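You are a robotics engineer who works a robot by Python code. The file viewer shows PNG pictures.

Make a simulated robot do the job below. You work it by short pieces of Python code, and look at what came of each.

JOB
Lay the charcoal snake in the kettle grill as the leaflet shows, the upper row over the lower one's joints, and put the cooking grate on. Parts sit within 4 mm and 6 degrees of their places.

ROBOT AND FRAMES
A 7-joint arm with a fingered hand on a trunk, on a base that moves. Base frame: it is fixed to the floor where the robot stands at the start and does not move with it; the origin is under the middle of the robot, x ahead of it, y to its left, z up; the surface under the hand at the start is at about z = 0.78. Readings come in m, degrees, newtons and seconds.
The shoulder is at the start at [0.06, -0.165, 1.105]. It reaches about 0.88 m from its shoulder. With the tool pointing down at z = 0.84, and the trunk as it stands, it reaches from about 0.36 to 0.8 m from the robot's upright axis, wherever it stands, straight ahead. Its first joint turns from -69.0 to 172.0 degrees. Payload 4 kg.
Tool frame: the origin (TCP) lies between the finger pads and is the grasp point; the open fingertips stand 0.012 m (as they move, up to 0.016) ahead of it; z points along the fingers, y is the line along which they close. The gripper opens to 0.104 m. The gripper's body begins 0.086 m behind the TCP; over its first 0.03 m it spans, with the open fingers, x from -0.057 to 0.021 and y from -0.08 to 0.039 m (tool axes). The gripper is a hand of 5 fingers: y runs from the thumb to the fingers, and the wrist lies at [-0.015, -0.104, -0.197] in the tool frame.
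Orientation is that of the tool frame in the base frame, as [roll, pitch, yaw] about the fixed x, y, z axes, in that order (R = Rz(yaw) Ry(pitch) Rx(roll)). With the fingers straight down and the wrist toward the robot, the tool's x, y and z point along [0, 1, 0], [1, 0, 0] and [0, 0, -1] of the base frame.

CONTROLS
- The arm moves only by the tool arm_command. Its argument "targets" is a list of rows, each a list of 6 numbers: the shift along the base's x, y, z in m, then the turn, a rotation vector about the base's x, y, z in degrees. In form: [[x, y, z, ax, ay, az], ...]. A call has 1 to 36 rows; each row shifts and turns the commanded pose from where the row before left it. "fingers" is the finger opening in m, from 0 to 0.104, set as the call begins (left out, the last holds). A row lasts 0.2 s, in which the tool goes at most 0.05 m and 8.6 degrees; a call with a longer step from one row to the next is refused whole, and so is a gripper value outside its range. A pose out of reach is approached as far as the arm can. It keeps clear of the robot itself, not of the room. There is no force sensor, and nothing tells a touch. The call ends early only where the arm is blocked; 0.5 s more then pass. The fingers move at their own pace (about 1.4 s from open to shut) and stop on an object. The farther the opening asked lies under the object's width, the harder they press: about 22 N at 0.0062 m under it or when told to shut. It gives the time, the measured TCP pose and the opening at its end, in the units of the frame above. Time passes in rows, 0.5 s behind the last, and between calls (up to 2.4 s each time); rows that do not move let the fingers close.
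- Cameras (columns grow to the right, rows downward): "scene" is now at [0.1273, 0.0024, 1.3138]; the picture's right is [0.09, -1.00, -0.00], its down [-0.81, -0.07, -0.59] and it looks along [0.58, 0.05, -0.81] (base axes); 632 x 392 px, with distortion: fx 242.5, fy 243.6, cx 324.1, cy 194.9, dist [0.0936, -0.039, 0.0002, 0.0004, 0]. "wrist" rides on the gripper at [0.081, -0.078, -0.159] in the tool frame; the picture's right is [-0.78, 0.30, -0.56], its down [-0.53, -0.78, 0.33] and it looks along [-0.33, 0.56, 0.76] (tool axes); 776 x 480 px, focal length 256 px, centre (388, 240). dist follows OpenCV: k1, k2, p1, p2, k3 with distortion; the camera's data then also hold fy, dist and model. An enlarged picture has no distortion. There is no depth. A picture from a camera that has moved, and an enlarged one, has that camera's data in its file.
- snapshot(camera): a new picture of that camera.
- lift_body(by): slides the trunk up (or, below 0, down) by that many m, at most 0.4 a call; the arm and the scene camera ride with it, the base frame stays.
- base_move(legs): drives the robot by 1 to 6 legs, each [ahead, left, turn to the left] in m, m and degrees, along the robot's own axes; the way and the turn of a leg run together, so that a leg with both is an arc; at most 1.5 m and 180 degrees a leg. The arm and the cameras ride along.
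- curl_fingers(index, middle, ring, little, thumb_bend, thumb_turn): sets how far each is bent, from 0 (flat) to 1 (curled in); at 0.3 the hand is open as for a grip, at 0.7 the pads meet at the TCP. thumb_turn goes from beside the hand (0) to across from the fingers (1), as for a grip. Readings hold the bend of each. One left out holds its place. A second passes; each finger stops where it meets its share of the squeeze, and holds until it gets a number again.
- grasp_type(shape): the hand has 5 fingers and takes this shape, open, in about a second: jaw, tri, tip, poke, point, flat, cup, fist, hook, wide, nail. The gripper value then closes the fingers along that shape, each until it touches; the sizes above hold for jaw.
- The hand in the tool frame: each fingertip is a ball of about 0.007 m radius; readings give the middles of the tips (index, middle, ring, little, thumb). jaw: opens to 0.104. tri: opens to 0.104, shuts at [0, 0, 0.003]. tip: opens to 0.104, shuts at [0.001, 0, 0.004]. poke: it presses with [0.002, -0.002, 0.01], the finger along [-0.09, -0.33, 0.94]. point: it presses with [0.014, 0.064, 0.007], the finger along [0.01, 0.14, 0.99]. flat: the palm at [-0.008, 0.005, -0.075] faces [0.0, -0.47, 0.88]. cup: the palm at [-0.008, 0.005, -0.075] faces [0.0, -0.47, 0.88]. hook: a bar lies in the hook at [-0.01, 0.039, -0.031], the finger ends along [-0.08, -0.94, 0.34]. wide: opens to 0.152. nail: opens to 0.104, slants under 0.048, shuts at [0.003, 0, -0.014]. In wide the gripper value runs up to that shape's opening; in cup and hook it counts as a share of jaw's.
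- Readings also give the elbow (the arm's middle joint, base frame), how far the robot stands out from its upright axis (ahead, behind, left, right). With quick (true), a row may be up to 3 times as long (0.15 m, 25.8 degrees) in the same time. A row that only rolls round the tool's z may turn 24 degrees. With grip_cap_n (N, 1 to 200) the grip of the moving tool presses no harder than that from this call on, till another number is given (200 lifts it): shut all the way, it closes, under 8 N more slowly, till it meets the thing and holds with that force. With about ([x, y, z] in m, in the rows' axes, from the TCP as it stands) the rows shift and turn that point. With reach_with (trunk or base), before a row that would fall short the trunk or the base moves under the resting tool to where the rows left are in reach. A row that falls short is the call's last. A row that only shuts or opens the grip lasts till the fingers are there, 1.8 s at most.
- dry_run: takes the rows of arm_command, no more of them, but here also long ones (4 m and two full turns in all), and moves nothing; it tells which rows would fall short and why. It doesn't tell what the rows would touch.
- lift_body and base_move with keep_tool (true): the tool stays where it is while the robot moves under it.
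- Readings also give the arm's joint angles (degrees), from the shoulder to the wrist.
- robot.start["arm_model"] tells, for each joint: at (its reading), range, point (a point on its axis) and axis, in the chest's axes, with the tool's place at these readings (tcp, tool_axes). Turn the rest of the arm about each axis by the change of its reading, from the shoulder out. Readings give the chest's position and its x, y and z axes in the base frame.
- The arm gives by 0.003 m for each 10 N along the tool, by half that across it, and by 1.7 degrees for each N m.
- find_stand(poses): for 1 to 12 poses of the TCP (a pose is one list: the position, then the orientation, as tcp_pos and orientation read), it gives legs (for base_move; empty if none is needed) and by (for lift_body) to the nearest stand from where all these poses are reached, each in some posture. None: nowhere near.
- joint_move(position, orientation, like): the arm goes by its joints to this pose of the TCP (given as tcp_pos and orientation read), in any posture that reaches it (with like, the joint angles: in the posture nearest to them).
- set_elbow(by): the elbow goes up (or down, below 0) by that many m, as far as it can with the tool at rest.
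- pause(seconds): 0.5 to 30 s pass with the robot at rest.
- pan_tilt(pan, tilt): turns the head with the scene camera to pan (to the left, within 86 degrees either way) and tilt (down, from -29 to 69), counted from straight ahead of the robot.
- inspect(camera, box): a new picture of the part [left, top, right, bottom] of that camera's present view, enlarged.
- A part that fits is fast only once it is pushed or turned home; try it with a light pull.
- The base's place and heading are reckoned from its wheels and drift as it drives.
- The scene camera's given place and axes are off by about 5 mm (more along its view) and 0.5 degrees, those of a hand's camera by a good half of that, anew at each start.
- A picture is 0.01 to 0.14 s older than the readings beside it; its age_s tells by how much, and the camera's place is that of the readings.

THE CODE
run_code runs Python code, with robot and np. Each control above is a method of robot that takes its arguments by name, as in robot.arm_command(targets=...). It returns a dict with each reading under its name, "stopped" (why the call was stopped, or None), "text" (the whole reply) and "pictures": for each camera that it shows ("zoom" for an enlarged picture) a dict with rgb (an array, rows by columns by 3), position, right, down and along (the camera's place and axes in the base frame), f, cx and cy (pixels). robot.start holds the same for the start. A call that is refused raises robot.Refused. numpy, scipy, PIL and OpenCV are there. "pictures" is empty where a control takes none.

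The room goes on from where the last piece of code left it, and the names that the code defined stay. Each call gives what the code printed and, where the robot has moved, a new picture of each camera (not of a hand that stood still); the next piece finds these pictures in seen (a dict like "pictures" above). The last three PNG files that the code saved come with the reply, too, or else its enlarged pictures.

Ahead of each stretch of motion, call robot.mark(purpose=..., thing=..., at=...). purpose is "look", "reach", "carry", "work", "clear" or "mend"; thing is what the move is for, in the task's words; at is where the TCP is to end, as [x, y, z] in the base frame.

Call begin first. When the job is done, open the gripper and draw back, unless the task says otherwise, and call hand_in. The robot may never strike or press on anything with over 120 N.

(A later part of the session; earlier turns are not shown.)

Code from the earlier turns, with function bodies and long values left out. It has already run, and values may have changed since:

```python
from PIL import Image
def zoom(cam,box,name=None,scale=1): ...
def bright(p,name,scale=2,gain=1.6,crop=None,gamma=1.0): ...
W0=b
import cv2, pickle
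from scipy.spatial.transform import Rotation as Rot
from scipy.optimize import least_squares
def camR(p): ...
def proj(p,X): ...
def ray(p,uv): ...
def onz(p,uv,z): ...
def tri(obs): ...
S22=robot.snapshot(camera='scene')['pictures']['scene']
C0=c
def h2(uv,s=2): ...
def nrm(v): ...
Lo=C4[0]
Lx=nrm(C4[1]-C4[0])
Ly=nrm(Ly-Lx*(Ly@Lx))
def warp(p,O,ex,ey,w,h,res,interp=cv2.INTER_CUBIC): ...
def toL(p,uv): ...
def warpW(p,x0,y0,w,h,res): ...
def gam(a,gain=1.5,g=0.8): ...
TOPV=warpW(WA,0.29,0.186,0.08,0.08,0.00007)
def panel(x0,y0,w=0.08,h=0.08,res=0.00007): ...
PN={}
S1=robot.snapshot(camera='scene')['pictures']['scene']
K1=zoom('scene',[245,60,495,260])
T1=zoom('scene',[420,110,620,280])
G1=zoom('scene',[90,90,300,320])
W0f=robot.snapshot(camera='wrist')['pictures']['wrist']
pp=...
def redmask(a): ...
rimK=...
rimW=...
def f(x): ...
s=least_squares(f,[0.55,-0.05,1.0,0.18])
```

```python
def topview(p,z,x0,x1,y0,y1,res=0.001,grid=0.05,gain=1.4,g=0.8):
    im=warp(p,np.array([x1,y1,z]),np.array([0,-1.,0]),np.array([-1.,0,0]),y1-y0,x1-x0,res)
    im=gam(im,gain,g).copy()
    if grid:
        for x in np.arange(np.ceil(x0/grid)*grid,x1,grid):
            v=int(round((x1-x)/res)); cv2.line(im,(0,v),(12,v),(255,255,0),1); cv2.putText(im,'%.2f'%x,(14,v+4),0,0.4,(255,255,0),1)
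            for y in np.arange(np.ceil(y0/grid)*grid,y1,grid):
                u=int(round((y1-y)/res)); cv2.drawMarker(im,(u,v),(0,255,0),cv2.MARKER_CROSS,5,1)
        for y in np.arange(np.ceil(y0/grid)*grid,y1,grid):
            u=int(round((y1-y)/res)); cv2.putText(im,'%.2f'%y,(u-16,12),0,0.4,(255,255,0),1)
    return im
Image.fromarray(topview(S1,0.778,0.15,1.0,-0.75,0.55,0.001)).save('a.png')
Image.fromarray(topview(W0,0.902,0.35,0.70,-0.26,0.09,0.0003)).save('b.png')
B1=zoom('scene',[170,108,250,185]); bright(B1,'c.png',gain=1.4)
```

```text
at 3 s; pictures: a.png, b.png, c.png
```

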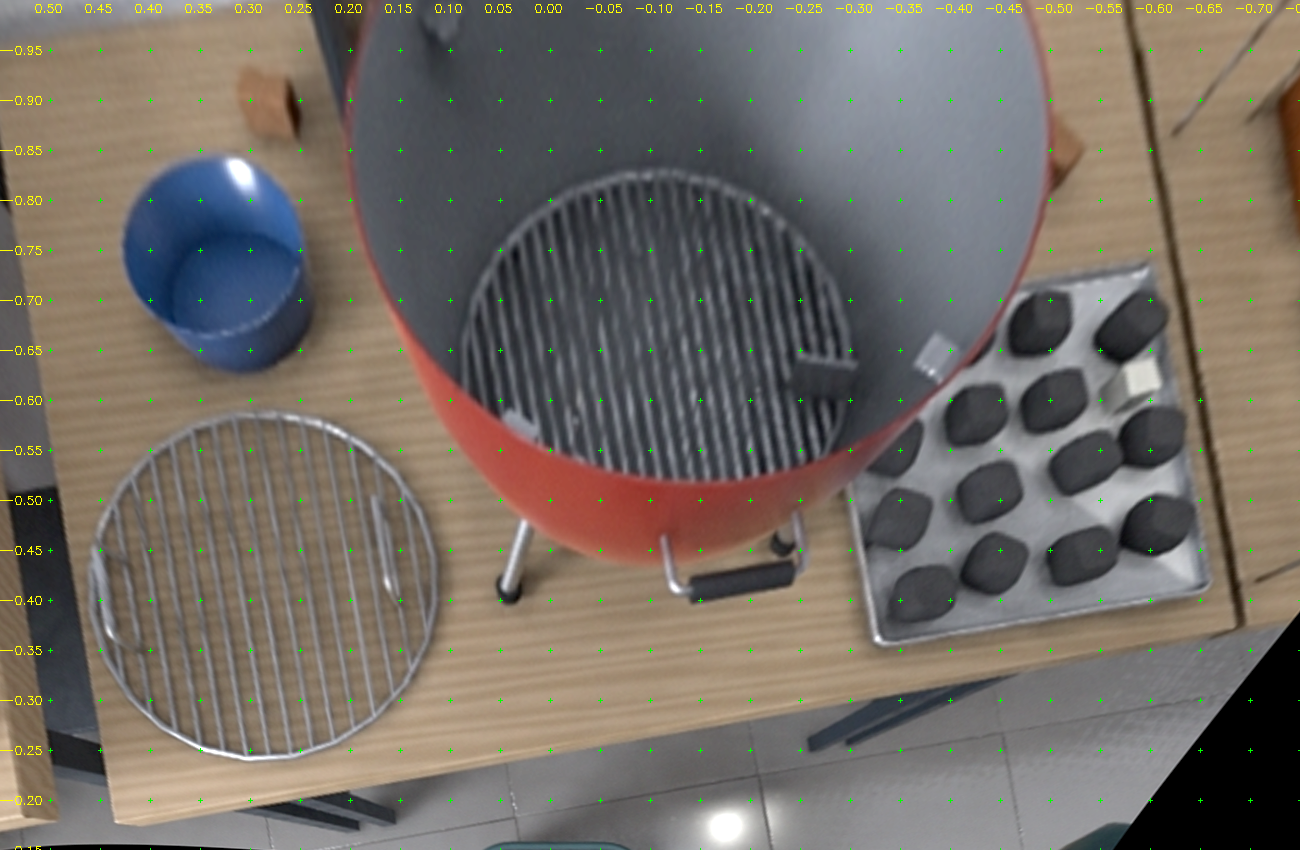

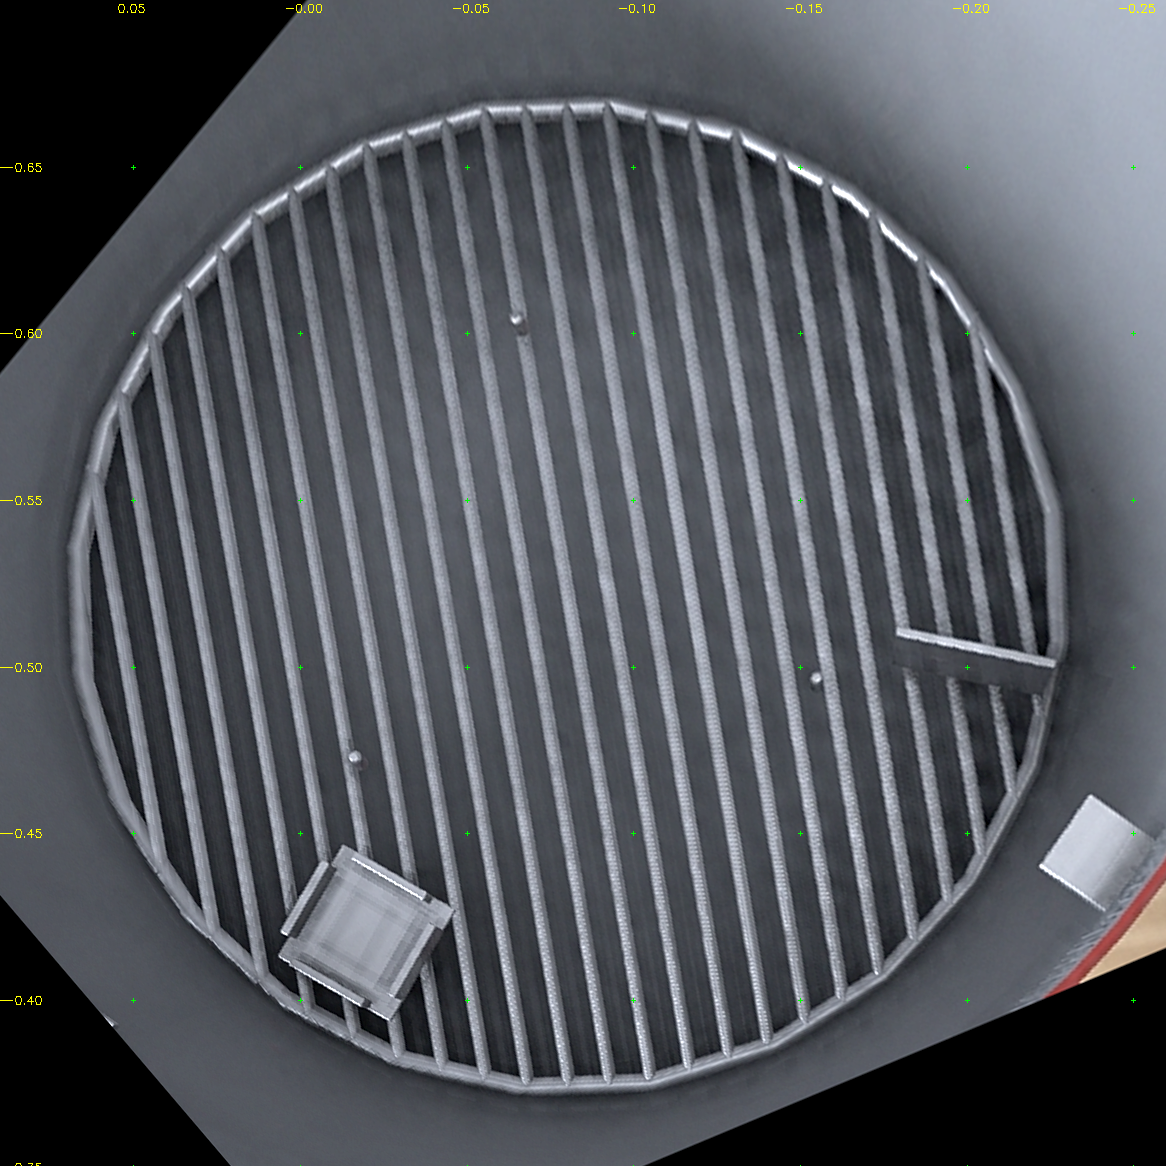

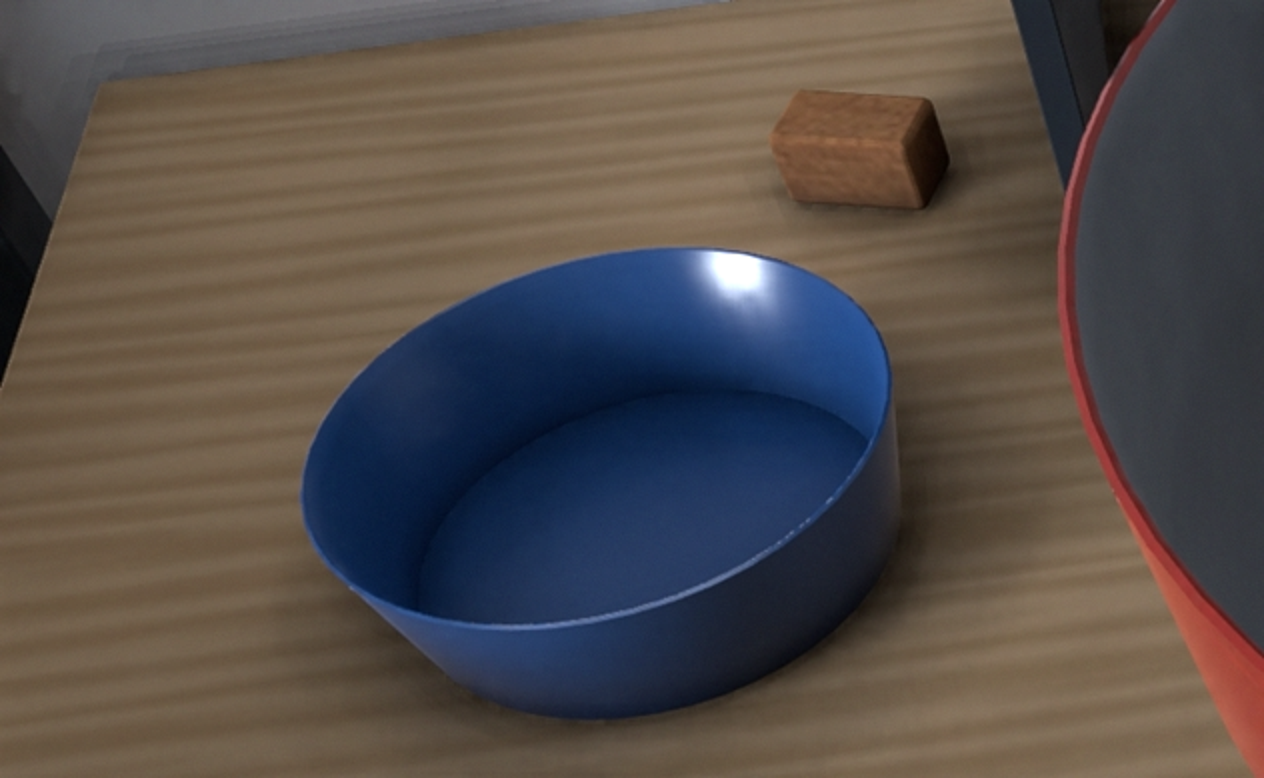

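```python
rim=[(303,495),(330,410),(420,325),(560,265),(690,247),(800,268),(870,325),(891,385),(868,448),(790,535),(660,600),(530,628),(420,615),(340,578)]
base=[(480,697),(540,713),(600,718),(700,700),(800,655),(870,595),(899,535)]
basein=[(420,585),(450,505),(540,437),(640,400),(720,391),(800,403),(860,435)]
for zt in (0.77,0.78):
    def f(x):
        X=onz(B1,[h2(q) for q in rim],zt+x[2]); r=list(np.hypot(X[:,0]-x[0],X[:,1]-x[1])-x[3])
        X=onz(B1,[h2(q) for q in base],zt); r+=list(np.hypot(X[:,0]-x[0],X[:,1]-x[1])-x[4])
        X=onz(B1,[h2(q) for q in basein],zt+0.003); r+=list(np.hypot(X[:,0]-x[0],X[:,1]-x[1])-x[4]+0.002)
        return np.array(r)
    s=least_squares(f,[0.7,0.3,0.05,0.08,0.07]); print(s.x,np.round(s.fun*1000,1))
# leaflet panel 5 : orthographic fit. top-face centres of the lower briquettes
bowlrim5=[(412,785),(924,785),(668,561),(668,1013)]
print('rim semi-axes',(924-412)/2,(1013-561)/2,(1013-561)/(924-412))
im=gam(PN[5],1.6); Image.fromarray(im[420:1080,180:1140]).resize((1920,1320),Image.BICUBIC).save('a.png')
im=gam(PN[4],1.6); Image.fromarray(im[280:1080,60:1020]).resize((1440,1200),Image.BICUBIC).save('b.png')
```

```text
[0.7043 0.3101 0.05   0.0821 0.0714] [ 0.2  0.1 -0.4 -1.2  0.1  0.6  0.1  1.3 -0.5 -0.6 -1.2  0.4 -0.1  1.2  0.8 -0.6 -0.6 -1.3 -0.5  1.1  1.3  0.4  1.6 -0.5 -0.9 -0.8 -0.5  0.7]
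[0.6938 0.3043 0.0491 0.0806 0.0701] [ 0.2  0.1 -0.4 -1.1  0.1  0.6  0.1  1.2 -0.5 -0.6 -1.2  0.4 -0.1  1.1  0.8 -0.6 -0.6 -1.3 -0.5  1.   1.3  0.4  1.6 -0.5 -0.9 -0.8 -0.5  0.7]
rim semi-axes 256.0 226.0 0.8828125
at 3 s; pictures: a.png, b.png
```

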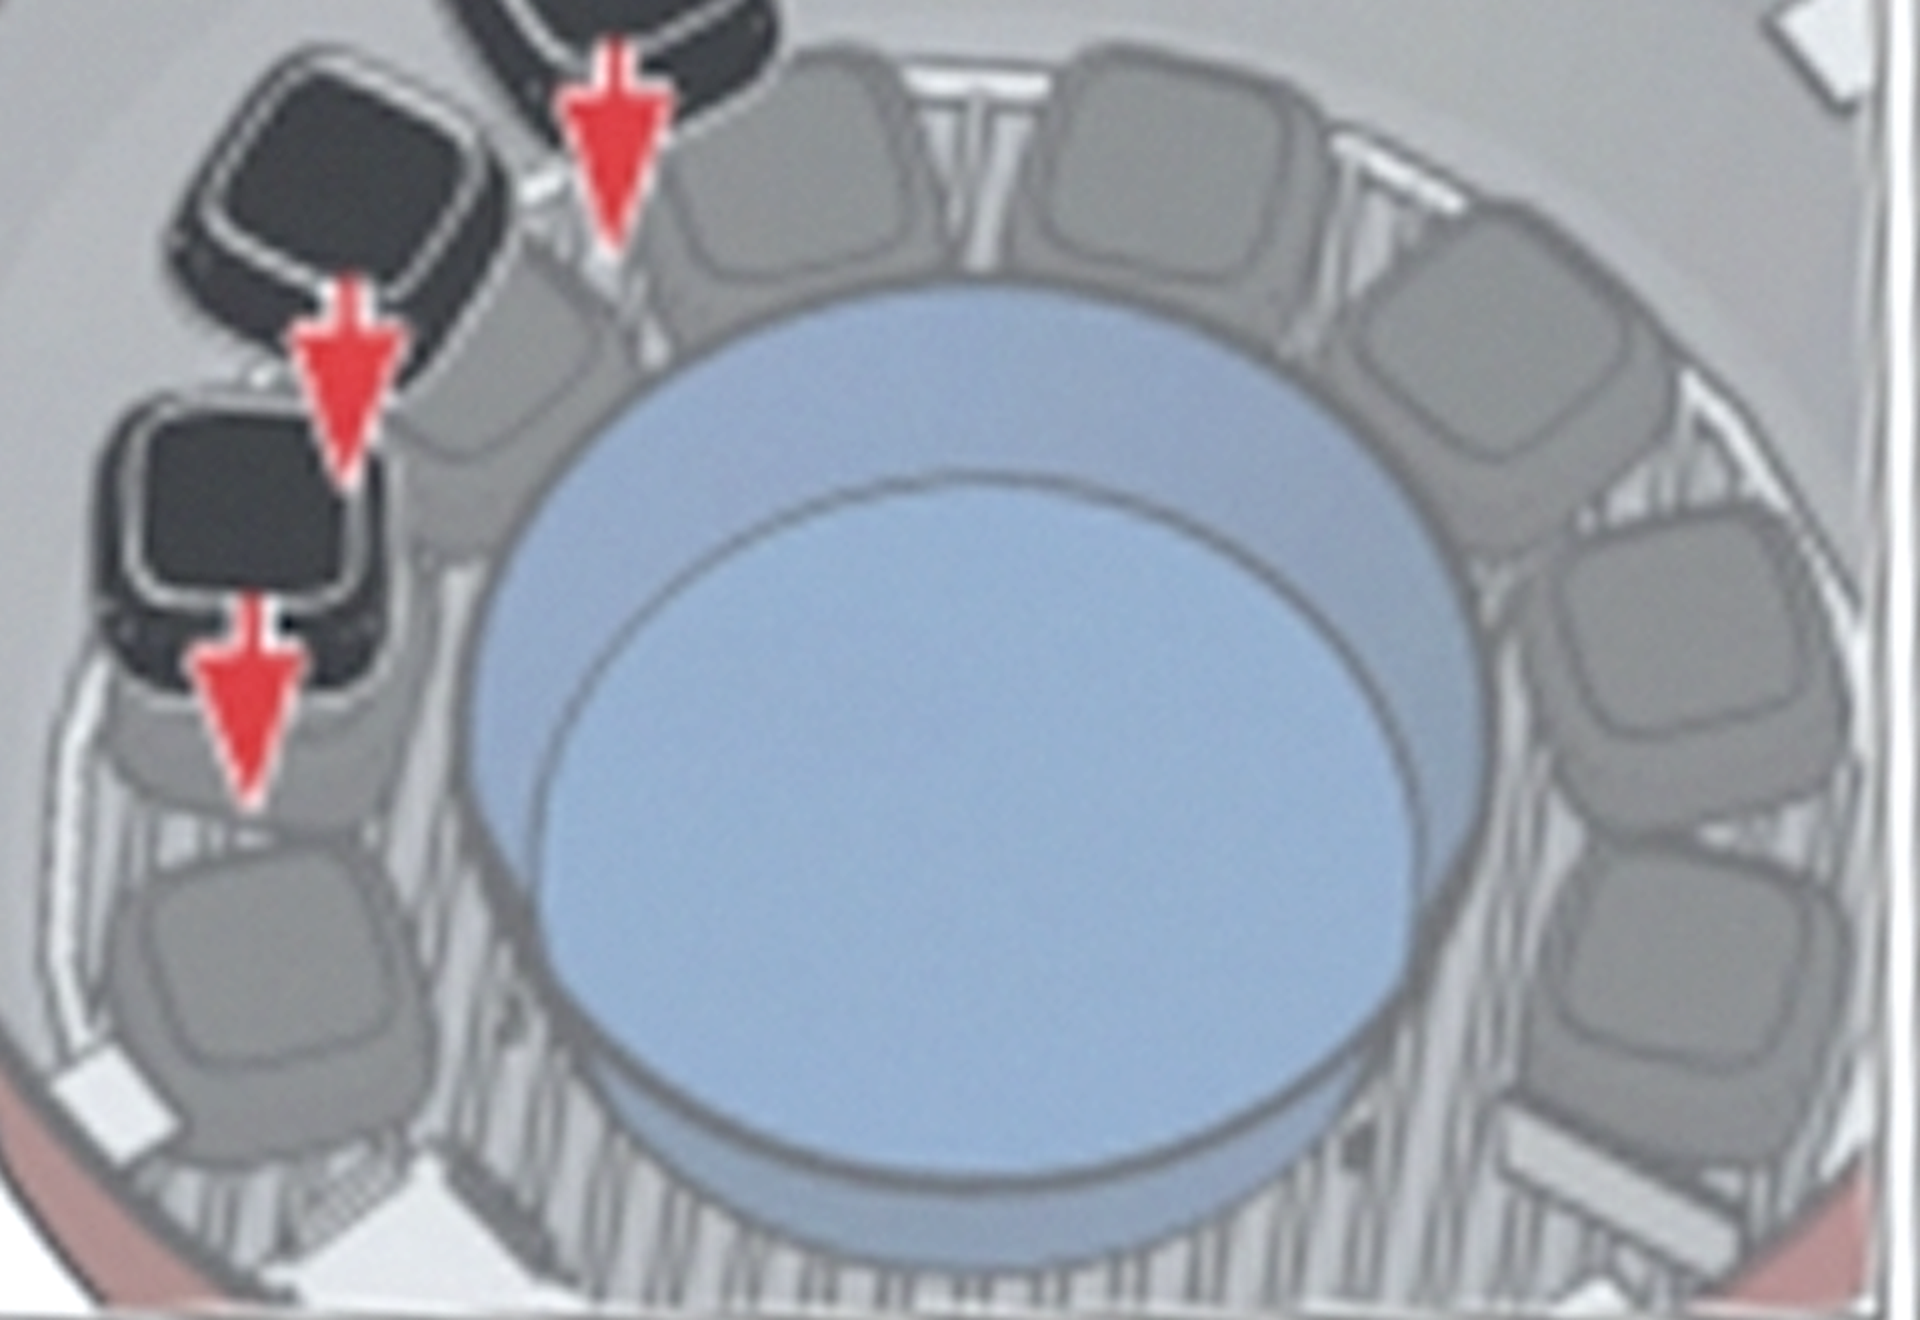

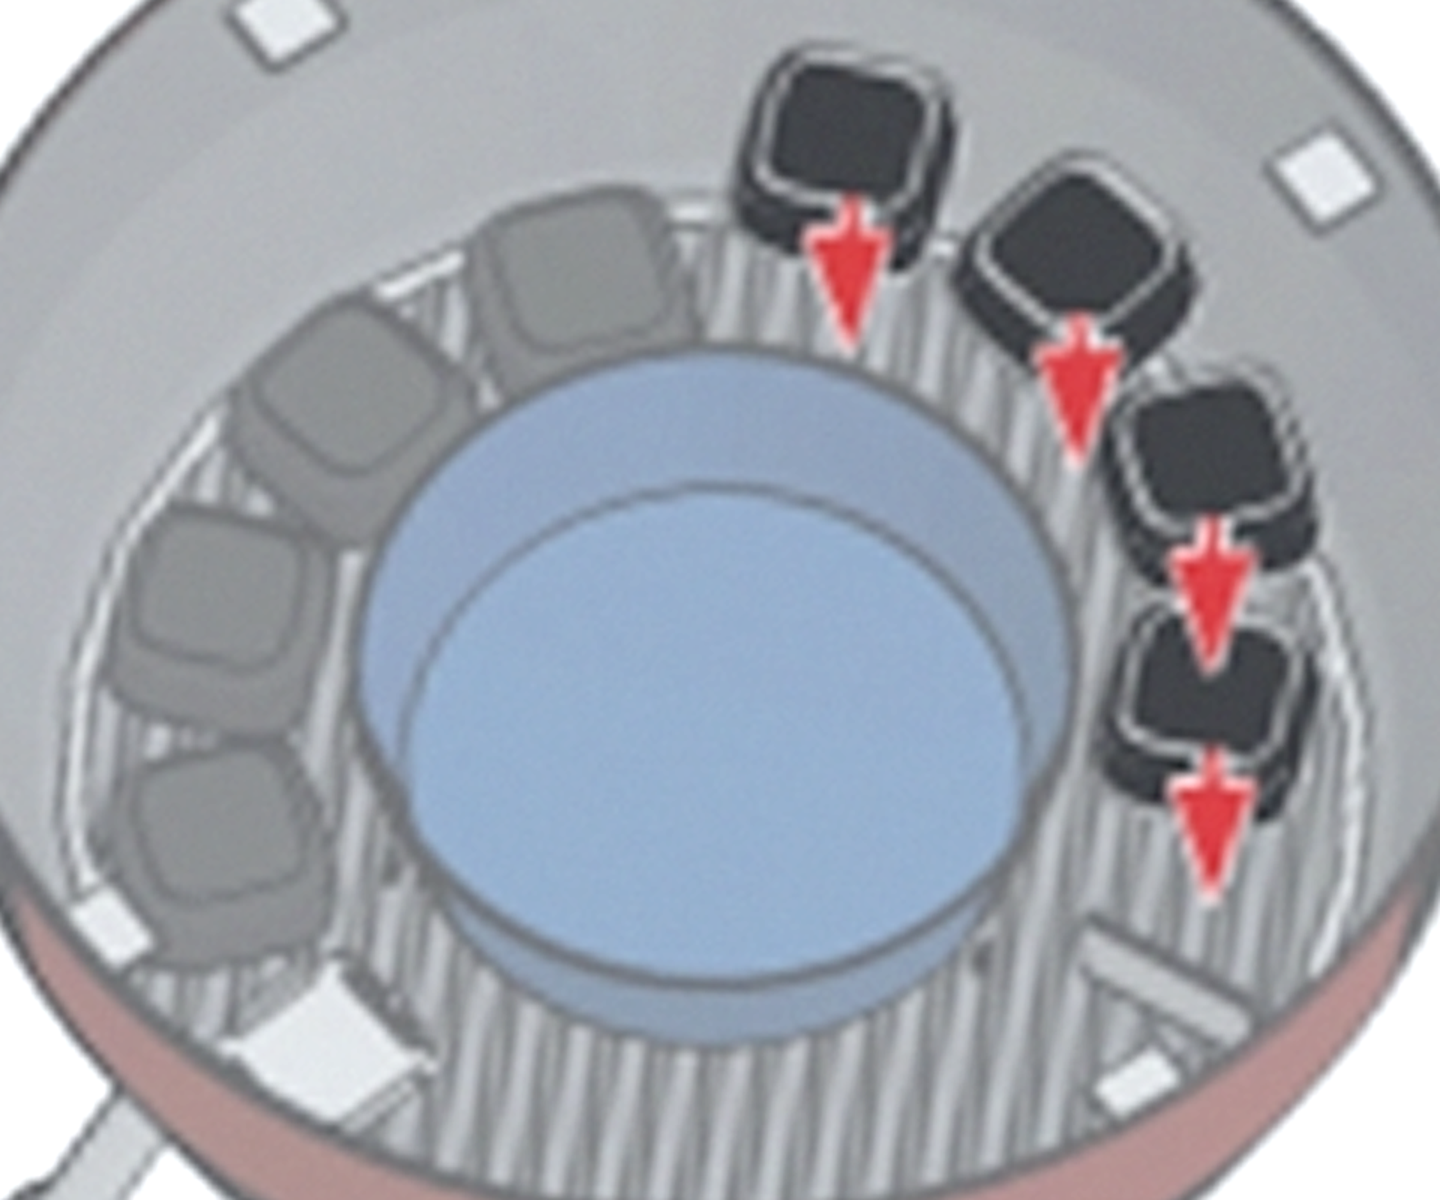

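```python
AM=robot.start['arm_model']
q0=np.array(AM['at']); PT=np.array(AM['point']); AX=np.array([nrm(np.array(a)) for a in AM['axis']]); RNG=np.array(AM['range'])
R0=np.array(AM['tool_axes']).T; u,s_,vt=np.linalg.svd(R0); R0=u@vt; T0=np.array(AM['tcp'])
def fk(q):
    R=np.eye(3); t=np.zeros(3); pts=[]
    for i in range(7):
        pts.append(R@PT[i]+t)
        Ri=Rot.from_rotvec(AX[i]*np.radians(q[i]-q0[i])).as_matrix()
        t=R@(PT[i]-Ri@PT[i])+t; R=R@Ri
    return R@T0+t,R@R0,np.array(pts)
def Rtool(yaw,tilt=0,roll=0):
    # yaw: heading of tool y (deg); tilt: about tool x (+ = fingers swing toward +y, wrist goes lower/back); roll: about tool y
    R=np.array([[0,1,0],[1,0,0],[0,0,-1.]]).T
    return Rot.from_euler('z',yaw,degrees=True).as_matrix()@R@Rot.from_euler('x',-tilt,degrees=True).as_matrix()@Rot.from_euler('y',roll,degrees=True).as_matrix()
def rpy(R): return Rot.from_matrix(R).as_euler('xyz',degrees=True)
def Rof(o): return Rot.from_euler('xyz',o,degrees=True).as_matrix()
print(rpy(Rtool(0)),Rtool(0,20)[:,2], R0.T@(PT[5]-T0), R0.T@AX[6])
print(np.linalg.norm(PT[3]-PT[1]),np.linalg.norm(PT[5]-PT[3]))
r=robot.dry_run(targets=[[0.1,0.3,0,0,0,30],[0.1,0.19,-0.38,0,0,0]]); print(r)
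print(robot.find_stand(poses=[[0.63,0.26,0.81,*rpy(Rtool(30))],[0.46,-0.12,0.93,*rpy(Rtool(30))]]))
print(robot.find_stand(poses=[[0.87,0.27,0.79,*rpy(Rtool(0))]]))
# table legs on floor
print(onz(S1,[(233,360),(213,370),(446,304),(468,303),(330,372)],0.0))
```

```text
[180.   0.  90.] [ 0.342   0.     -0.9397] [-0.015  -0.1044 -0.1972] [0.     0.6018 0.7987]
0.34060559302512927 0.32064238646816484
{'stopped': None, 'text': 'every row is in reach\nfingertips at the last pose, as now bent (base frame): [[0.674, 0.285, 0.821], [0.683, 0.271, 0.82], [0.691, 0.256, 0.824], [0.697, 0.242, 0.843], [0.575, 0.222, 0.822]]', 'every row is in reach': '', 'fingertips at the last pose, as now bent (base frame)': [[0.674, 0.285, 0.821], [0.683, 0.271, 0.82], [0.691, 0.256, 0.824], [0.697, 0.242, 0.843], [0.575, 0.222, 0.822]], 'pictures': {}}
{'stopped': None, 'text': 'legs: [[0.075, 0.075, 0.0]]\nby: 0.0', 'legs': [[0.075, 0.075, 0.0]], 'by': 0.0, 'pictures': {}}
{'stopped': None, 'text': 'legs: [[0.225, 0.075, 0.0], [0.0, 0.0, 30.0]]\nby: 0.0', 'legs': [[0.225, 0.075, 0.0], [0.0, 0.0, 30.0]], 'by': 0.0, 'pictures': {}}
[[ 0.2628  0.3899  0.    ]
 [ 0.2339  0.4683  0.    ]
 [ 0.4383 -0.6272  0.    ]
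 [ 0.4396 -0.7357  0.    ]
 [ 0.1957 -0.0328  0.    ]]
at 3 s; pictures: scene, wrist
```

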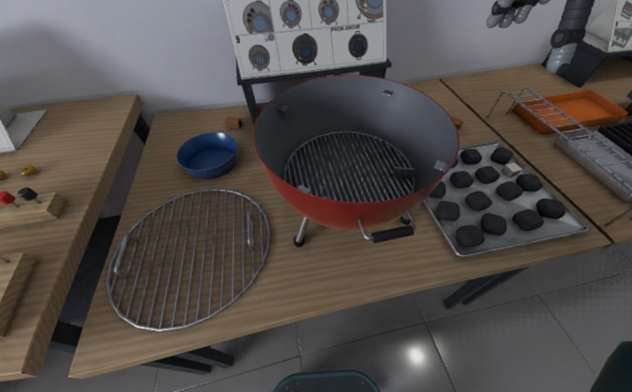

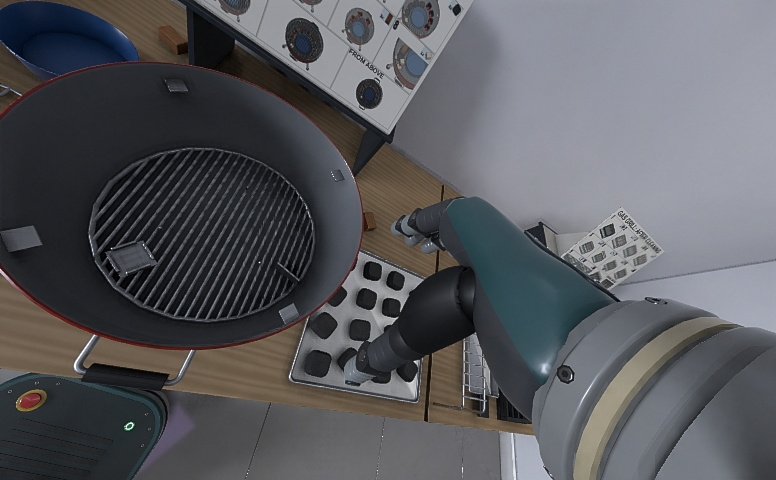

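```python
def fkJ(q):
    R=np.eye(3); t=np.zeros(3); pts=[]; axs=[]
    for i in range(7):
        pts.append(R@PT[i]+t); axs.append(R@AX[i])
        a=np.radians(q[i]-q0[i]); k=AX[i]; Kx=np.array([[0,-k[2],k[1]],[k[2],0,-k[0]],[-k[1],k[0],0]])
        Ri=np.eye(3)+np.sin(a)*Kx+(1-np.cos(a))*Kx@Kx
        t=R@(PT[i]-Ri@PT[i])+t; R=R@Ri
    p=R@T0+t; pts=np.array(pts); axs=np.array(axs)
    return p,R@R0,pts,np.r_[np.cross(axs,p-pts).T,axs.T]
MID=RNG.mean(1); HALF=(RNG[:,1]-RNG[:,0])/2
def ik(p,R,chest,q,hd=0,it=60,k=0.3):
    Rc=Rot.from_euler('z',hd,degrees=True).as_matrix(); p=Rc.T@(np.array(p)-chest); R=Rc.T@R; q=np.array(q,float)
    for i in range(it):
        pp,RR,pts,J=fkJ(q); e=np.r_[p-pp,Rot.from_matrix(R@RR.T).as_rotvec()*0.3]; J=J.copy(); J[3:]*=0.3
        Ji=J.T@np.linalg.inv(J@J.T+1e-4*np.eye(6)); u=(q-MID)/HALF
        g=-(u**5)*k if i<it-10 else 0*u
        dq=Ji@e+(np.eye(7)-Ji@J)@g
        m=np.abs(dq).max(); 
        if m>0.3: dq*=0.3/m
        q=np.clip(q+np.degrees(dq),RNG[:,0],RNG[:,1])
    pp,RR,pts,J=fkJ(q); err=np.linalg.norm(p-pp)+0.3*Rot.from_matrix(R@RR.T).magnitude()
    return q,err,pts@Rc.T+chest
KC=np.array([0.5235,-0.0805]); KY=9.3
def slot(th,R=0.115):
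    a=np.radians(KY+th); return KC+R*np.array([np.cos(a),np.sin(a)])
for ch in ([0.003,-0.005,1.30],[0.003,-0.005,1.40],[0.06,0.0,1.35]):
    print('chest',ch); ch=np.array(ch)
    qh,e,_=ik([0.5,-0.1,0.95],Rtool(0),ch,q0); print(np.round(qh),e)
    for i in range(8):
        th=115-30*i
        out=[]
        for sgn in (-90,90):
            yaw=(KY+th+sgn+180)%360-180
            best=None
            for y in ([yaw] if abs(yaw)<100 else [yaw,yaw-360*np.sign(yaw)]):
                q=qh
                for t in np.linspace(0,1,6)[1:]:
                    q,e,pts=ik([*slot(th),0.92],Rtool(y*t),ch,q,it=25)
                out.append('%5d: e%.3f %s ez%.2f'%(y,e,np.round(q).astype(int),pts[3,2]))
        print(i+1,' | '.join(out))
```

```text
chest [0.003, -0.005, 1.3]
[  72.   48.  -98.  119. -149.   70.  -95.] 1.5861531572550185e-17
1    34: e0.000 [  67   38  -99  116 -148   56 -119] ez1.19 |  -145: e0.000 [  82    4 -112   68  -70   98   29] ez1.25 |   214: e0.000 [ 72   6 -96  68 -85 109  31] ez1.20
2     4: e0.000 [  80   23 -111  105 -146   69  -83] ez1.24 |  -175: e0.000 [  77    0 -104   44  -65  100   39] ez1.22 |   184: e0.910 [  69  -15  -77   19  -92  113 -172] ez1.19
3   -25: e0.000 [  84   12 -115   88 -132   77  -63] ez1.26 |   154: e0.846 [  73  -14  -68   11  -87  103 -172] ez1.21 |  -205: e0.000 [ 73  -6 -88  16 -71 100  47] ez1.20
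4   -55: e0.000 [  83    6 -114   69 -119   85  -53] ez1.25 |   124: e0.708 [  70    1  -62   21  -84   92 -172] ez1.19 |  -235: e0.000 [ 72   1 -80  16 -70  90  66] ez1.20
5   -85: e0.000 [  81    3 -112   49 -109   93  -43] ez1.24 |    94: e0.618 [  71    6  -58   12  -84   78 -172] ez1.20
6  -115: e0.000 [  79    4 -109   36  -99  101  -31] ez1.23 |   244: e0.000 [  77    4 -104   36 -104  103  -31] ez1.22 |    64: e0.338 [  59   35  -65   63  -88   58 -172] ez1.16
7  -145: e0.000 [  79   12 -110   39  -84  105   -7] ez1.23 |   214: e0.000 [ 76  13 -98  39 -95 109  -7] ez1.21 |    34: e0.000 [  83   51 -112   91 -105   26 -165] ez1.27
8  -175: e0.000 [  80   26 -108   55  -69  101   23] ez1.24 |   184: e0.000 [ 71  27 -87  55 -85 109  25] ez1.20 |     4: e0.000 [  61   59  -87  109 -146   53 -116] ez1.21
chest [0.003, -0.005, 1.4]
[  59.   44.  -98.  108. -161.   62.  -92.] 2.8830968909974425e-16
1    34: e0.000 [  52   35  -95  103 -160   48 -122] ez1.22 |  -145: e0.000 [  68    0 -108   53  -84   97   22] ez1.27 |   214: e0.536 [  94  -22 -147   49 -164  -92 -172] ez1.41
2     4: e0.000 [  69   20 -114   93 -156   62  -80] ez1.28 |  -175: e0.003 [ 63 -16 -91   7 -87 100  20] ez1.26 |   184: e0.432 [  76  -16 -147   15 -164  -99 -166] ez1.31
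3   -25: e0.000 [  73    8 -117   75 -140   70  -62] ez1.29 |   154: e0.891 [  64  -11  -68   11  -87   98 -172] ez1.26 |  -205: e0.038 [ 64  -4 -80  19 -82  93  46] ez1.25
4   -55: e0.000 [  71    1 -114   53 -127   78  -54] ez1.28 |   124: e0.814 [  67   -7  -61    5  -84   87 -172] ez1.28 |  -235: e0.038 [ 63   3 -72  19 -79  83  64] ez1.25
5   -85: e0.000 [  67   -6 -108   25 -118   84  -51] ez1.26 |    94: e0.700 [  66    0  -57    2  -83   75 -172] ez1.27
6  -115: e0.019 [  67   -3 -103   19 -110   93  -36] ez1.26 |   244: e0.737 [  85   -5 -147   19 -164 -108 -172] ez1.35 |    64: e0.445 [  53   24  -59   41  -87   55 -172] ez1.22
7  -145: e0.015 [ 66   4 -99  19 -99  99 -16] ez1.26 |   214: e0.606 [  76   -4 -147    2 -164 -115 -172] ez1.30 |    34: e0.000 [  82   39 -132   78 -114    7 -148] ez1.35
8  -175: e0.000 [  67   18 -100   36  -80   98   14] ez1.27 |   184: e0.486 [  77    5 -147   13 -164 -109 -172] ez1.31 |     4: e0.000 [  46   53  -82   97 -157   45 -115] ez1.25
chest [0.06, 0.0, 1.35]
[  60.   51.  -97.  124. -162.   72.  -91.] 1.920943154434119e-16
1    34: e0.000 [  53   40  -95  120 -162   59 -118] ez1.19 |  -145: e0.000 [  75    7 -112   78  -77   94   36] ez1.26 |   214: e0.426 [ 110  -23 -147   77 -164  -74 -172] ez1.44
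2     4: e0.000 [  74   23 -115  110 -156   72  -74] ez1.25 |  -175: e0.000 [  72    6 -103   59  -70   92   47] ez1.24 |   184: e0.376 [ 102  -16 -147   64 -164  -76 -163] ez1.40
3   -25: e0.000 [  79   13 -119   95 -139   80  -54] ez1.28 |   154: e0.284 [  92   -6 -147   48 -164  -76 -144] ez1.35 |  -205: e0.000 [ 69   8 -94  47 -67  88  60] ez1.23
4   -55: e0.000 [  79    9 -117   78 -124   86  -43] ez1.28 |   124: e0.743 [  67   -5  -63    7  -87   89 -172] ez1.23 |  -235: e0.577 [ 73 -23 -84   2 -76 110   2] ez1.26
5   -85: e0.000 [  78    9 -114   64 -111   92  -32] ez1.27 |    94: e0.551 [  58   17  -58   41  -87   74 -172] ez1.19
6  -115: e0.000 [  77   12 -112   55  -98   97  -17] ez1.27 |   244: e1.026 [  58  -23  -82    2  -96   49 -172] ez1.19 |    64: e0.316 [  54   42  -71   75  -88   48 -172] ez1.20
7  -145: e0.000 [  76   21 -110   57  -85   99    4] ez1.27 |   214: e0.000 [ 70  22 -98  57 -95 105   4] ez1.24 |    34: e0.000 [  75   56 -112   98 -126   23 -150] ez1.29
8  -175: e0.000 [  74   33 -105   69  -75   94   30] ez1.27 |   184: e0.000 [ 60  34 -80  69 -92 107  31] ez1.21 |     4: e0.000 [  40   62  -74  114 -158   53 -114] ez1.22
at 3 s; pictures: none, as the robot has not moved
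```

```python
LOG=[]
def state(r):
    global CUR
    CUR=r; return r
def show(r):
    print({k:r.get(k) for k in ('stopped','clock','tcp_pos','orientation','finger_gap','bend','joint angles','elbow','robot x, y, heading','chest position')})
state(r=robot.start)
VIEWS=[]  # (name, pic, tcp, R)
def keep(name,p,r=None):
    r=r or CUR
    VIEWS.append((name,p,np.array(r['tcp_pos']),Rof(r['orientation'])))
    return p
robot.mark(purpose='reach',thing='water bowl',at=[0.46,-0.09,1.2])
r=state(robot.lift_body(by=0.2,keep_tool=True)); show(r)
Wa=robot.snapshot(camera='wrist')['pictures']['wrist']; keep('a',Wa)
Sa=robot.snapshot(camera='scene')['pictures']['scene']
Ka=zoom('scene',[250,100,480,280]); Ta=zoom('scene',[400,150,580,300]); bright(Ka,'a.png',gain=1.4,gamma=0.8); bright(Ta,'b.png',gain=1.4,gamma=0.8)
```

```text
{'stopped': None, 'clock': 6.2, 'tcp_pos': [0.4272, -0.24, 1.2027], 'orientation': [-179.9, -0.2, 90.0], 'finger_gap': 0.1038, 'bend': [0.3, 0.3, 0.3, 0.3, 0.3, 0.97], 'joint angles': [79.7, 78.9, -56.7, 134.5, -105.2, 86.3, -126.5], 'elbow': [0.1438, -0.4941, 1.2986], 'robot x, y, heading': [0.0033, -0.0002, -0.1], 'chest position': [0.0016, -0.0032, 1.3039]}
at 6 s; pictures: scene, wrist, a.png, b.png
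```

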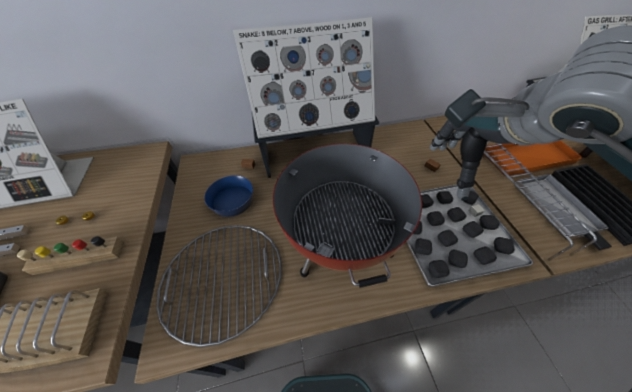

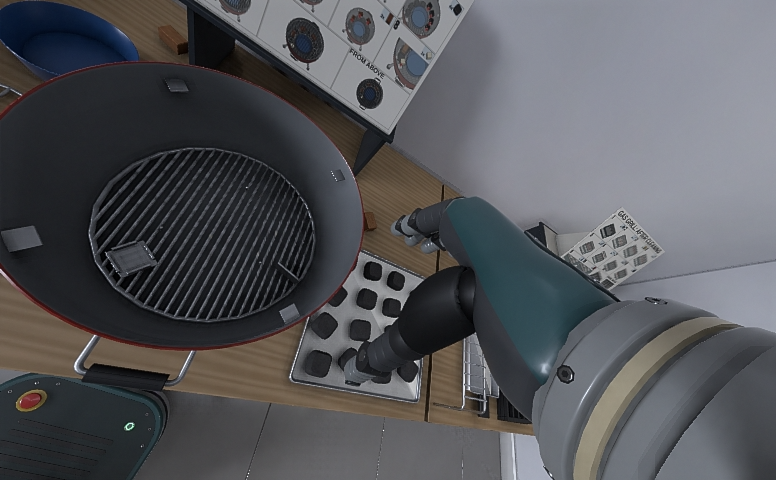

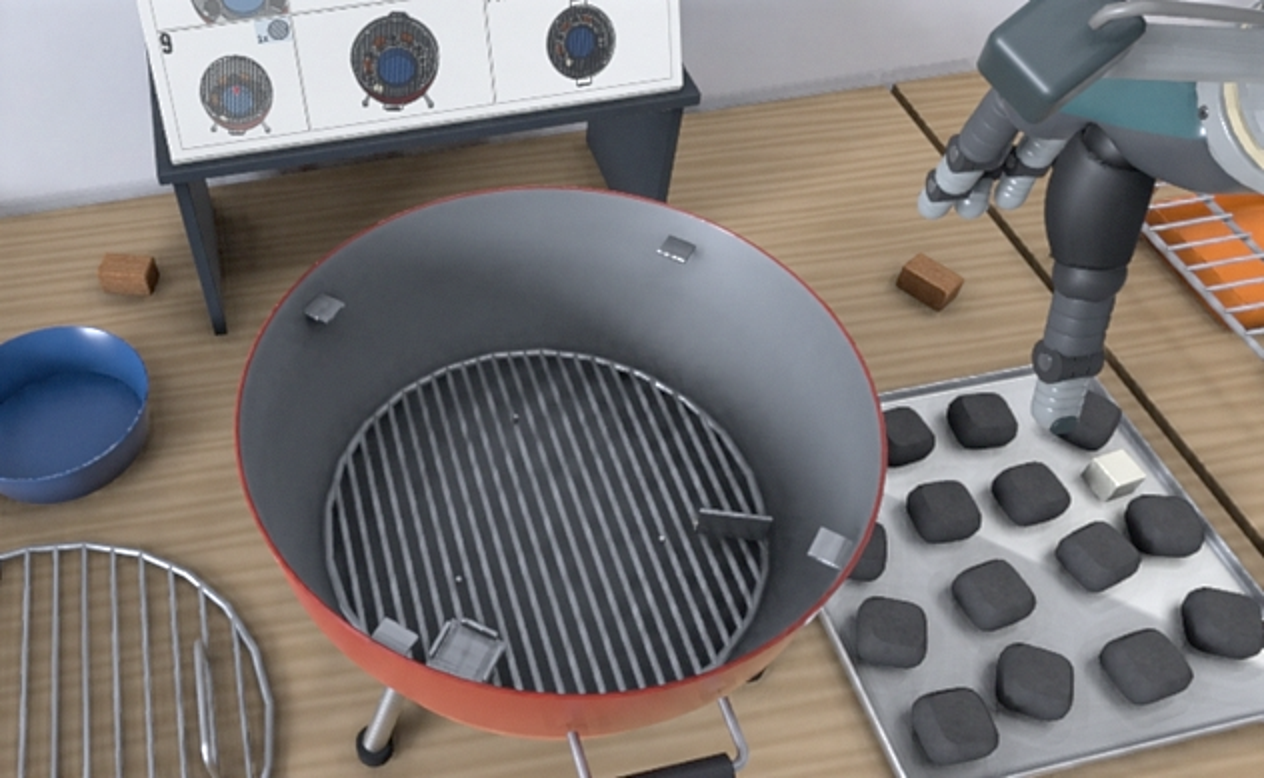

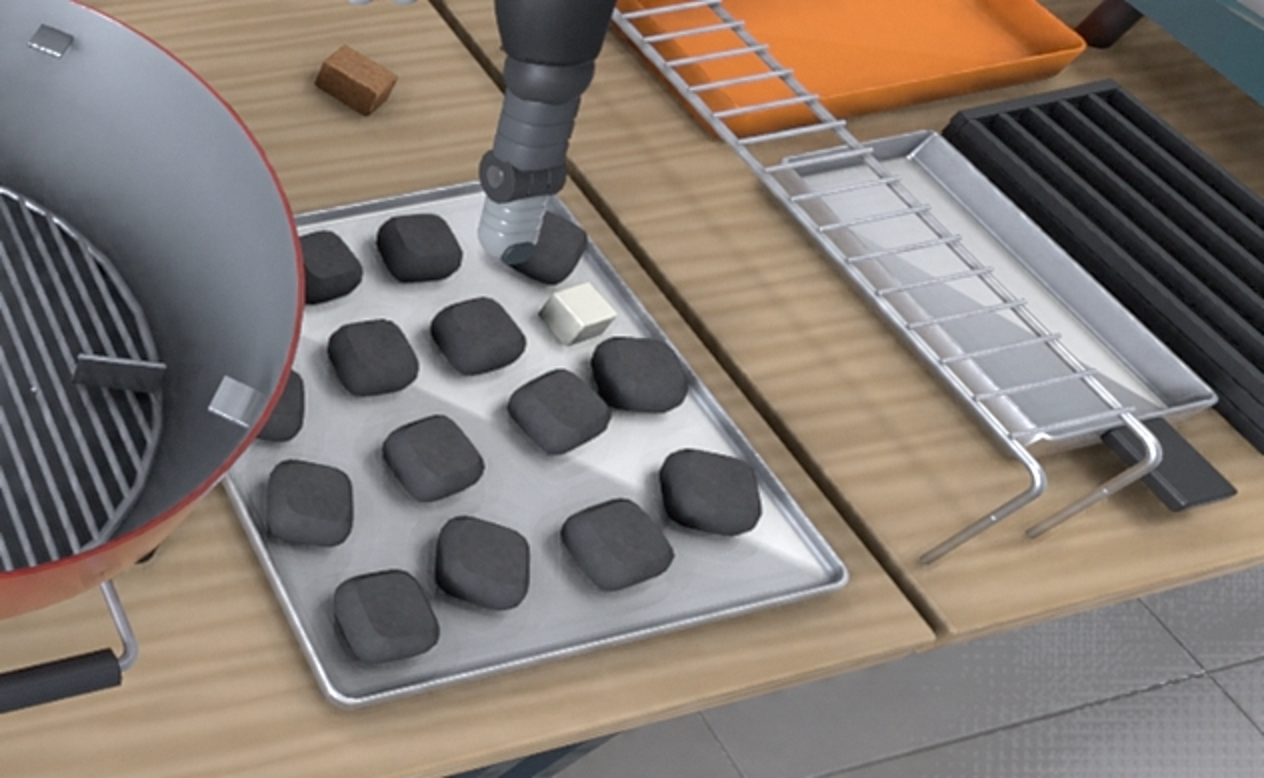

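```python
Ha=zoom('scene',[420,85,530,205]); 
Hw=zoom('wrist',[330,180,560,400])
def toolpts(r,P): return np.array(r['tcp_pos'])+np.atleast_2d(P)@Rof(r['orientation']).T
def drawtips(p,r,name,s=2,extra=None):
    im=cv2.resize(gam(p['rgb'],1.3,0.8),None,fx=s,fy=s,interpolation=cv2.INTER_CUBIC)
    X=toolpts(r,r['fingertips']); uv=proj(p,X)
    for x,u in zip(X,uv):
        d=(x-p['position'])@camR(p)[2]; c=tuple(int(v) for v in (u+0.5)*s)
        cv2.circle(im,c,int(0.007*p['f']/d*s),(0,255,0),1); cv2.drawMarker(im,c,(255,0,0),0,6)
    Image.fromarray(im).save(name)
drawtips(Ha,CUR,'a.png'); drawtips(Hw,CUR,'b.png')
HAND=[(Ha,CUR),(Hw,CUR)]
```

```text
at 6 s; pictures: a.png, b.png
```

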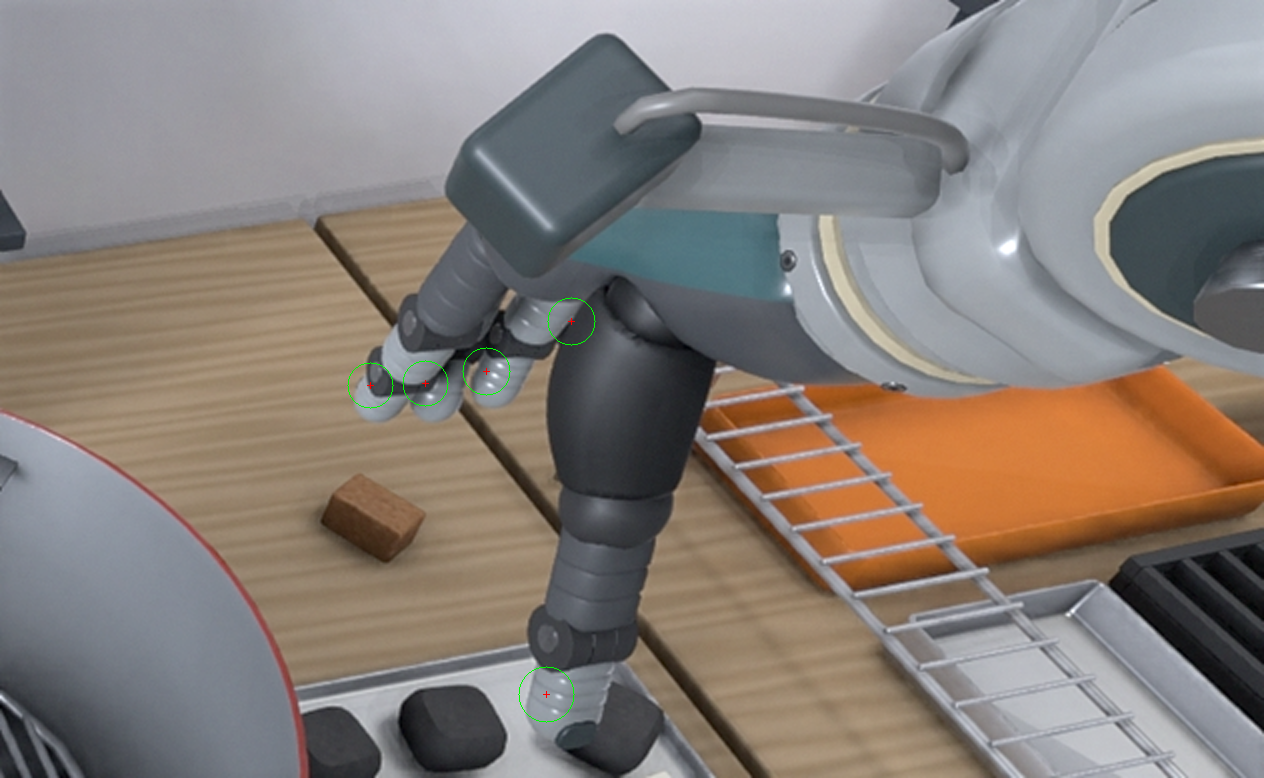

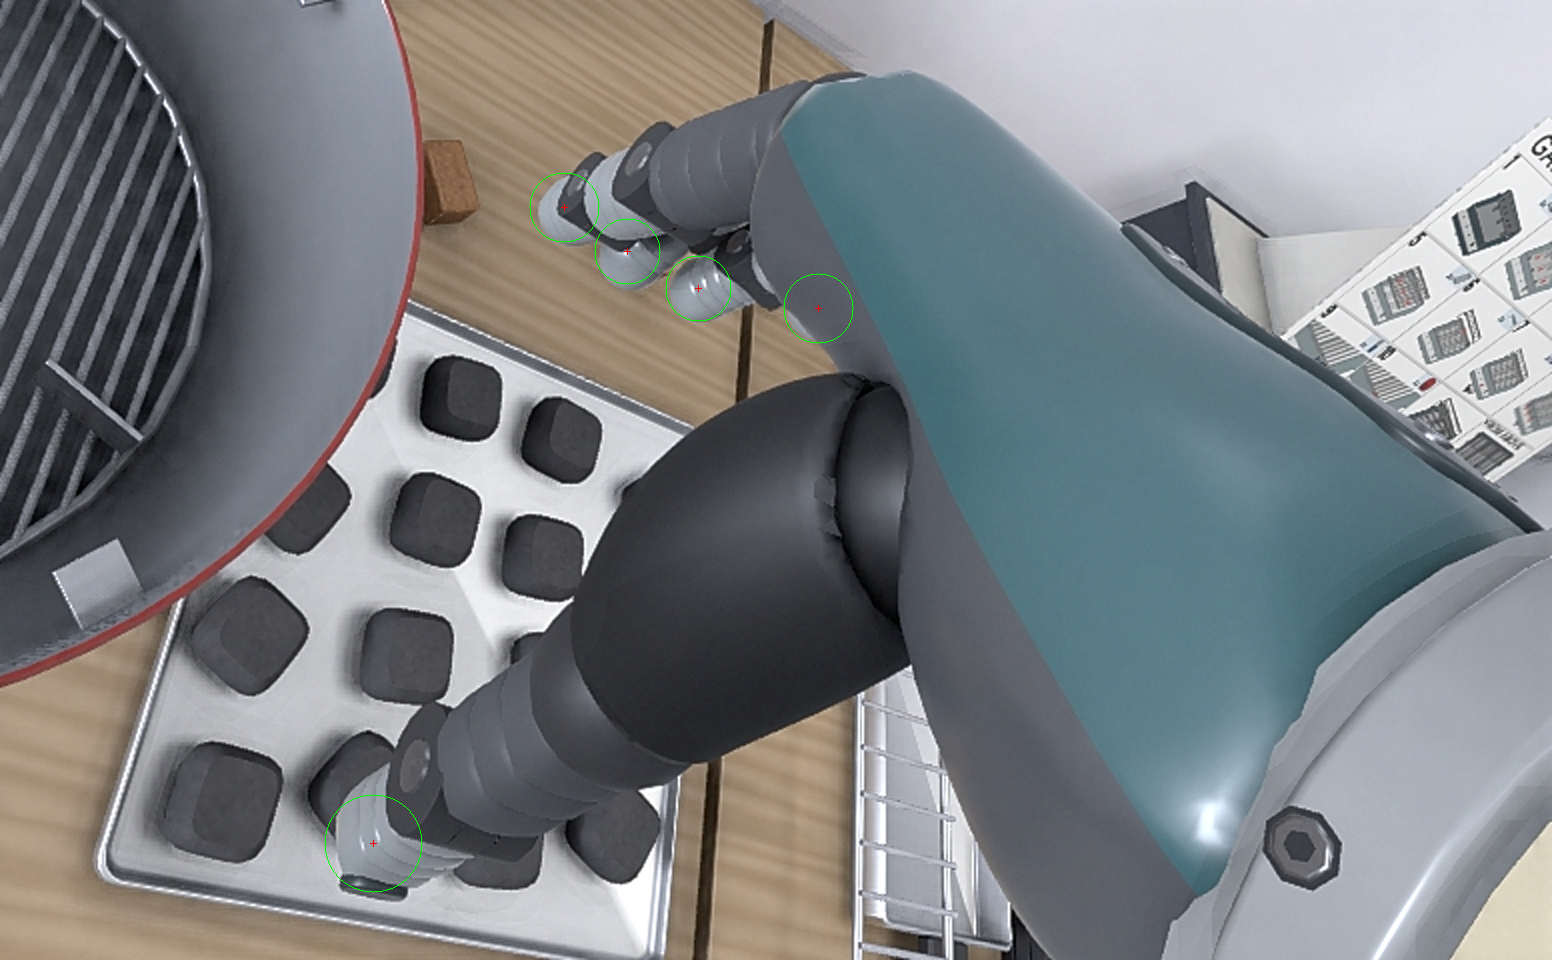

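```python
RB=np.array([[0,1,0],[1,0,0],[0,0,-1.]])
def pose6(r=None):
    r=r or CUR
    e=Rot.from_matrix(Rof(r['orientation'])@RB.T).as_euler('xyz',degrees=True)
    y=e[2]
    if y>110: y-=360
    return np.array([*r['tcp_pos'],y,-e[1],e[0]])
def R6(p): return Rtool(p[3],p[4],p[5])
def densify(wps,rad):
    W=[np.array(w,float) for w in wps]; sc=np.array([1,1,1,.0057,.0057,.0057])
    pts=[W[0]]
    for i in range(1,len(W)-1):
        a,b,c=W[i-1],W[i],W[i+1]; la=np.linalg.norm((b-a)[:3])+1e-9; lc=np.linalg.norm((c-b)[:3])+1e-9
        rr=rad[i-1] if hasattr(rad,'__len__') else rad
        fa=min(0.5,rr/la); fc=min(0.5,rr/lc); s=b+(a-b)*fa; e=b+(c-b)*fc
        pts+= [pts[-1]+(s-pts[-1])*t for t in np.linspace(0,1,30)[1:]]
        pts+= [(1-t)**2*s+2*t*(1-t)*b+t*t*e for t in np.linspace(0,1,30)[1:]]
    pts+=[pts[-1]+(W[-1]-pts[-1])*t for t in np.linspace(0,1,30)[1:]]
    return np.array(pts)
def plan(wps,rad=0.05,v=0.045,w=8.0,v0=0.02,v1=0.012,acc=0.018,start=None):
    P=densify([pose6() if start is None else start]+list(wps),rad)
    dl=np.linalg.norm(np.diff(P[:,:3],axis=0),axis=1); da=np.linalg.norm(np.diff(P[:,3:],axis=0),axis=1)
    ds=np.maximum(np.maximum(dl,da*v/w),1e-9); s=np.r_[0,np.cumsum(ds)]; L=s[-1]
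    sg=np.linspace(0,L,2000); vv=np.minimum(v,np.minimum(np.sqrt((v0*0.6)**2+2*acc*sg),np.sqrt((v1*0.6)**2+2*acc*0.5*(L-sg))))
    t=np.r_[0,np.cumsum(np.diff(sg)/(0.5*(vv[1:]+vv[:-1])))]; N=max(1,int(np.ceil(t[-1])))
    si=np.interp(np.linspace(0,t[-1],N+1),t,sg)
    return np.array([np.interp(si,s,P[:,k]) for k in range(6)]).T
def torows(Q):
    return [[*map(float,b[:3]-a[:3]),*map(float,np.degrees(Rot.from_matrix(R6(b)@R6(a).T).as_rotvec()))] for a,b in zip(Q[:-1],Q[1:])]
def run(Q,hold=0,**kw):
    rows=torows(Q)+[[0]*6]*hold
    while rows:
        r=state(robot.arm_command(targets=rows[:36],**kw)); rows=rows[36:]; kw={}
        if r['stopped']: print('STOPPED',r['stopped'],r['text'][:600]); break
    e=pose6()-Q[-1]
    print('at',np.round(pose6(),4),'err mm',np.round(e[:3]*1000,1),np.round(e[3:],1),'gap',r['finger_gap'],'q',r['joint angles'],'elb',r['elbow'],'t',r['clock'])
    return r
def go(wps,fingers=None,cap=None,hold=0,**kw):
    k={}
    if fingers is not None: k['fingers']=float(fingers)
    if cap is not None: k['grip_cap_n']=cap
    return run(plan(wps,**kw),hold=hold,**k)
robot.mark(purpose='reach',thing='water bowl',at=[0.457,-0.09,1.2])
r=state(robot.base_move(legs=[[0.03,0.15,0]])); show(r)
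Wb=robot.snapshot(camera='wrist')['pictures']['wrist']; keep('b',Wb)
Sb=robot.snapshot(camera='scene')['pictures']['scene']
Wbz=zoom('wrist',[150,150,420,400]); bright(Wbz,'a.png',gain=1.4,gamma=0.8)
Hb=zoom('scene',[330,60,632,250]); bright(Hb,'b.png',gain=1.3,gamma=0.8); HAND.append((Hb,CUR))
```

```text
{'stopped': None, 'clock': 8.1, 'tcp_pos': [0.4574, -0.095, 1.2038], 'orientation': [-179.9, -0.1, 89.6], 'finger_gap': 0.1038, 'bend': [0.3, 0.3, 0.3, 0.3, 0.3, 0.97], 'joint angles': [79.8, 79.0, -56.6, 134.6, -105.1, 86.4, -126.5], 'elbow': [0.1723, -0.3482, 1.3017], 'robot x, y, heading': [0.0297, 0.1472, -0.2], 'chest position': [0.033, 0.1435, 1.3033]}
at 8 s; pictures: scene, wrist, a.png, b.png
```

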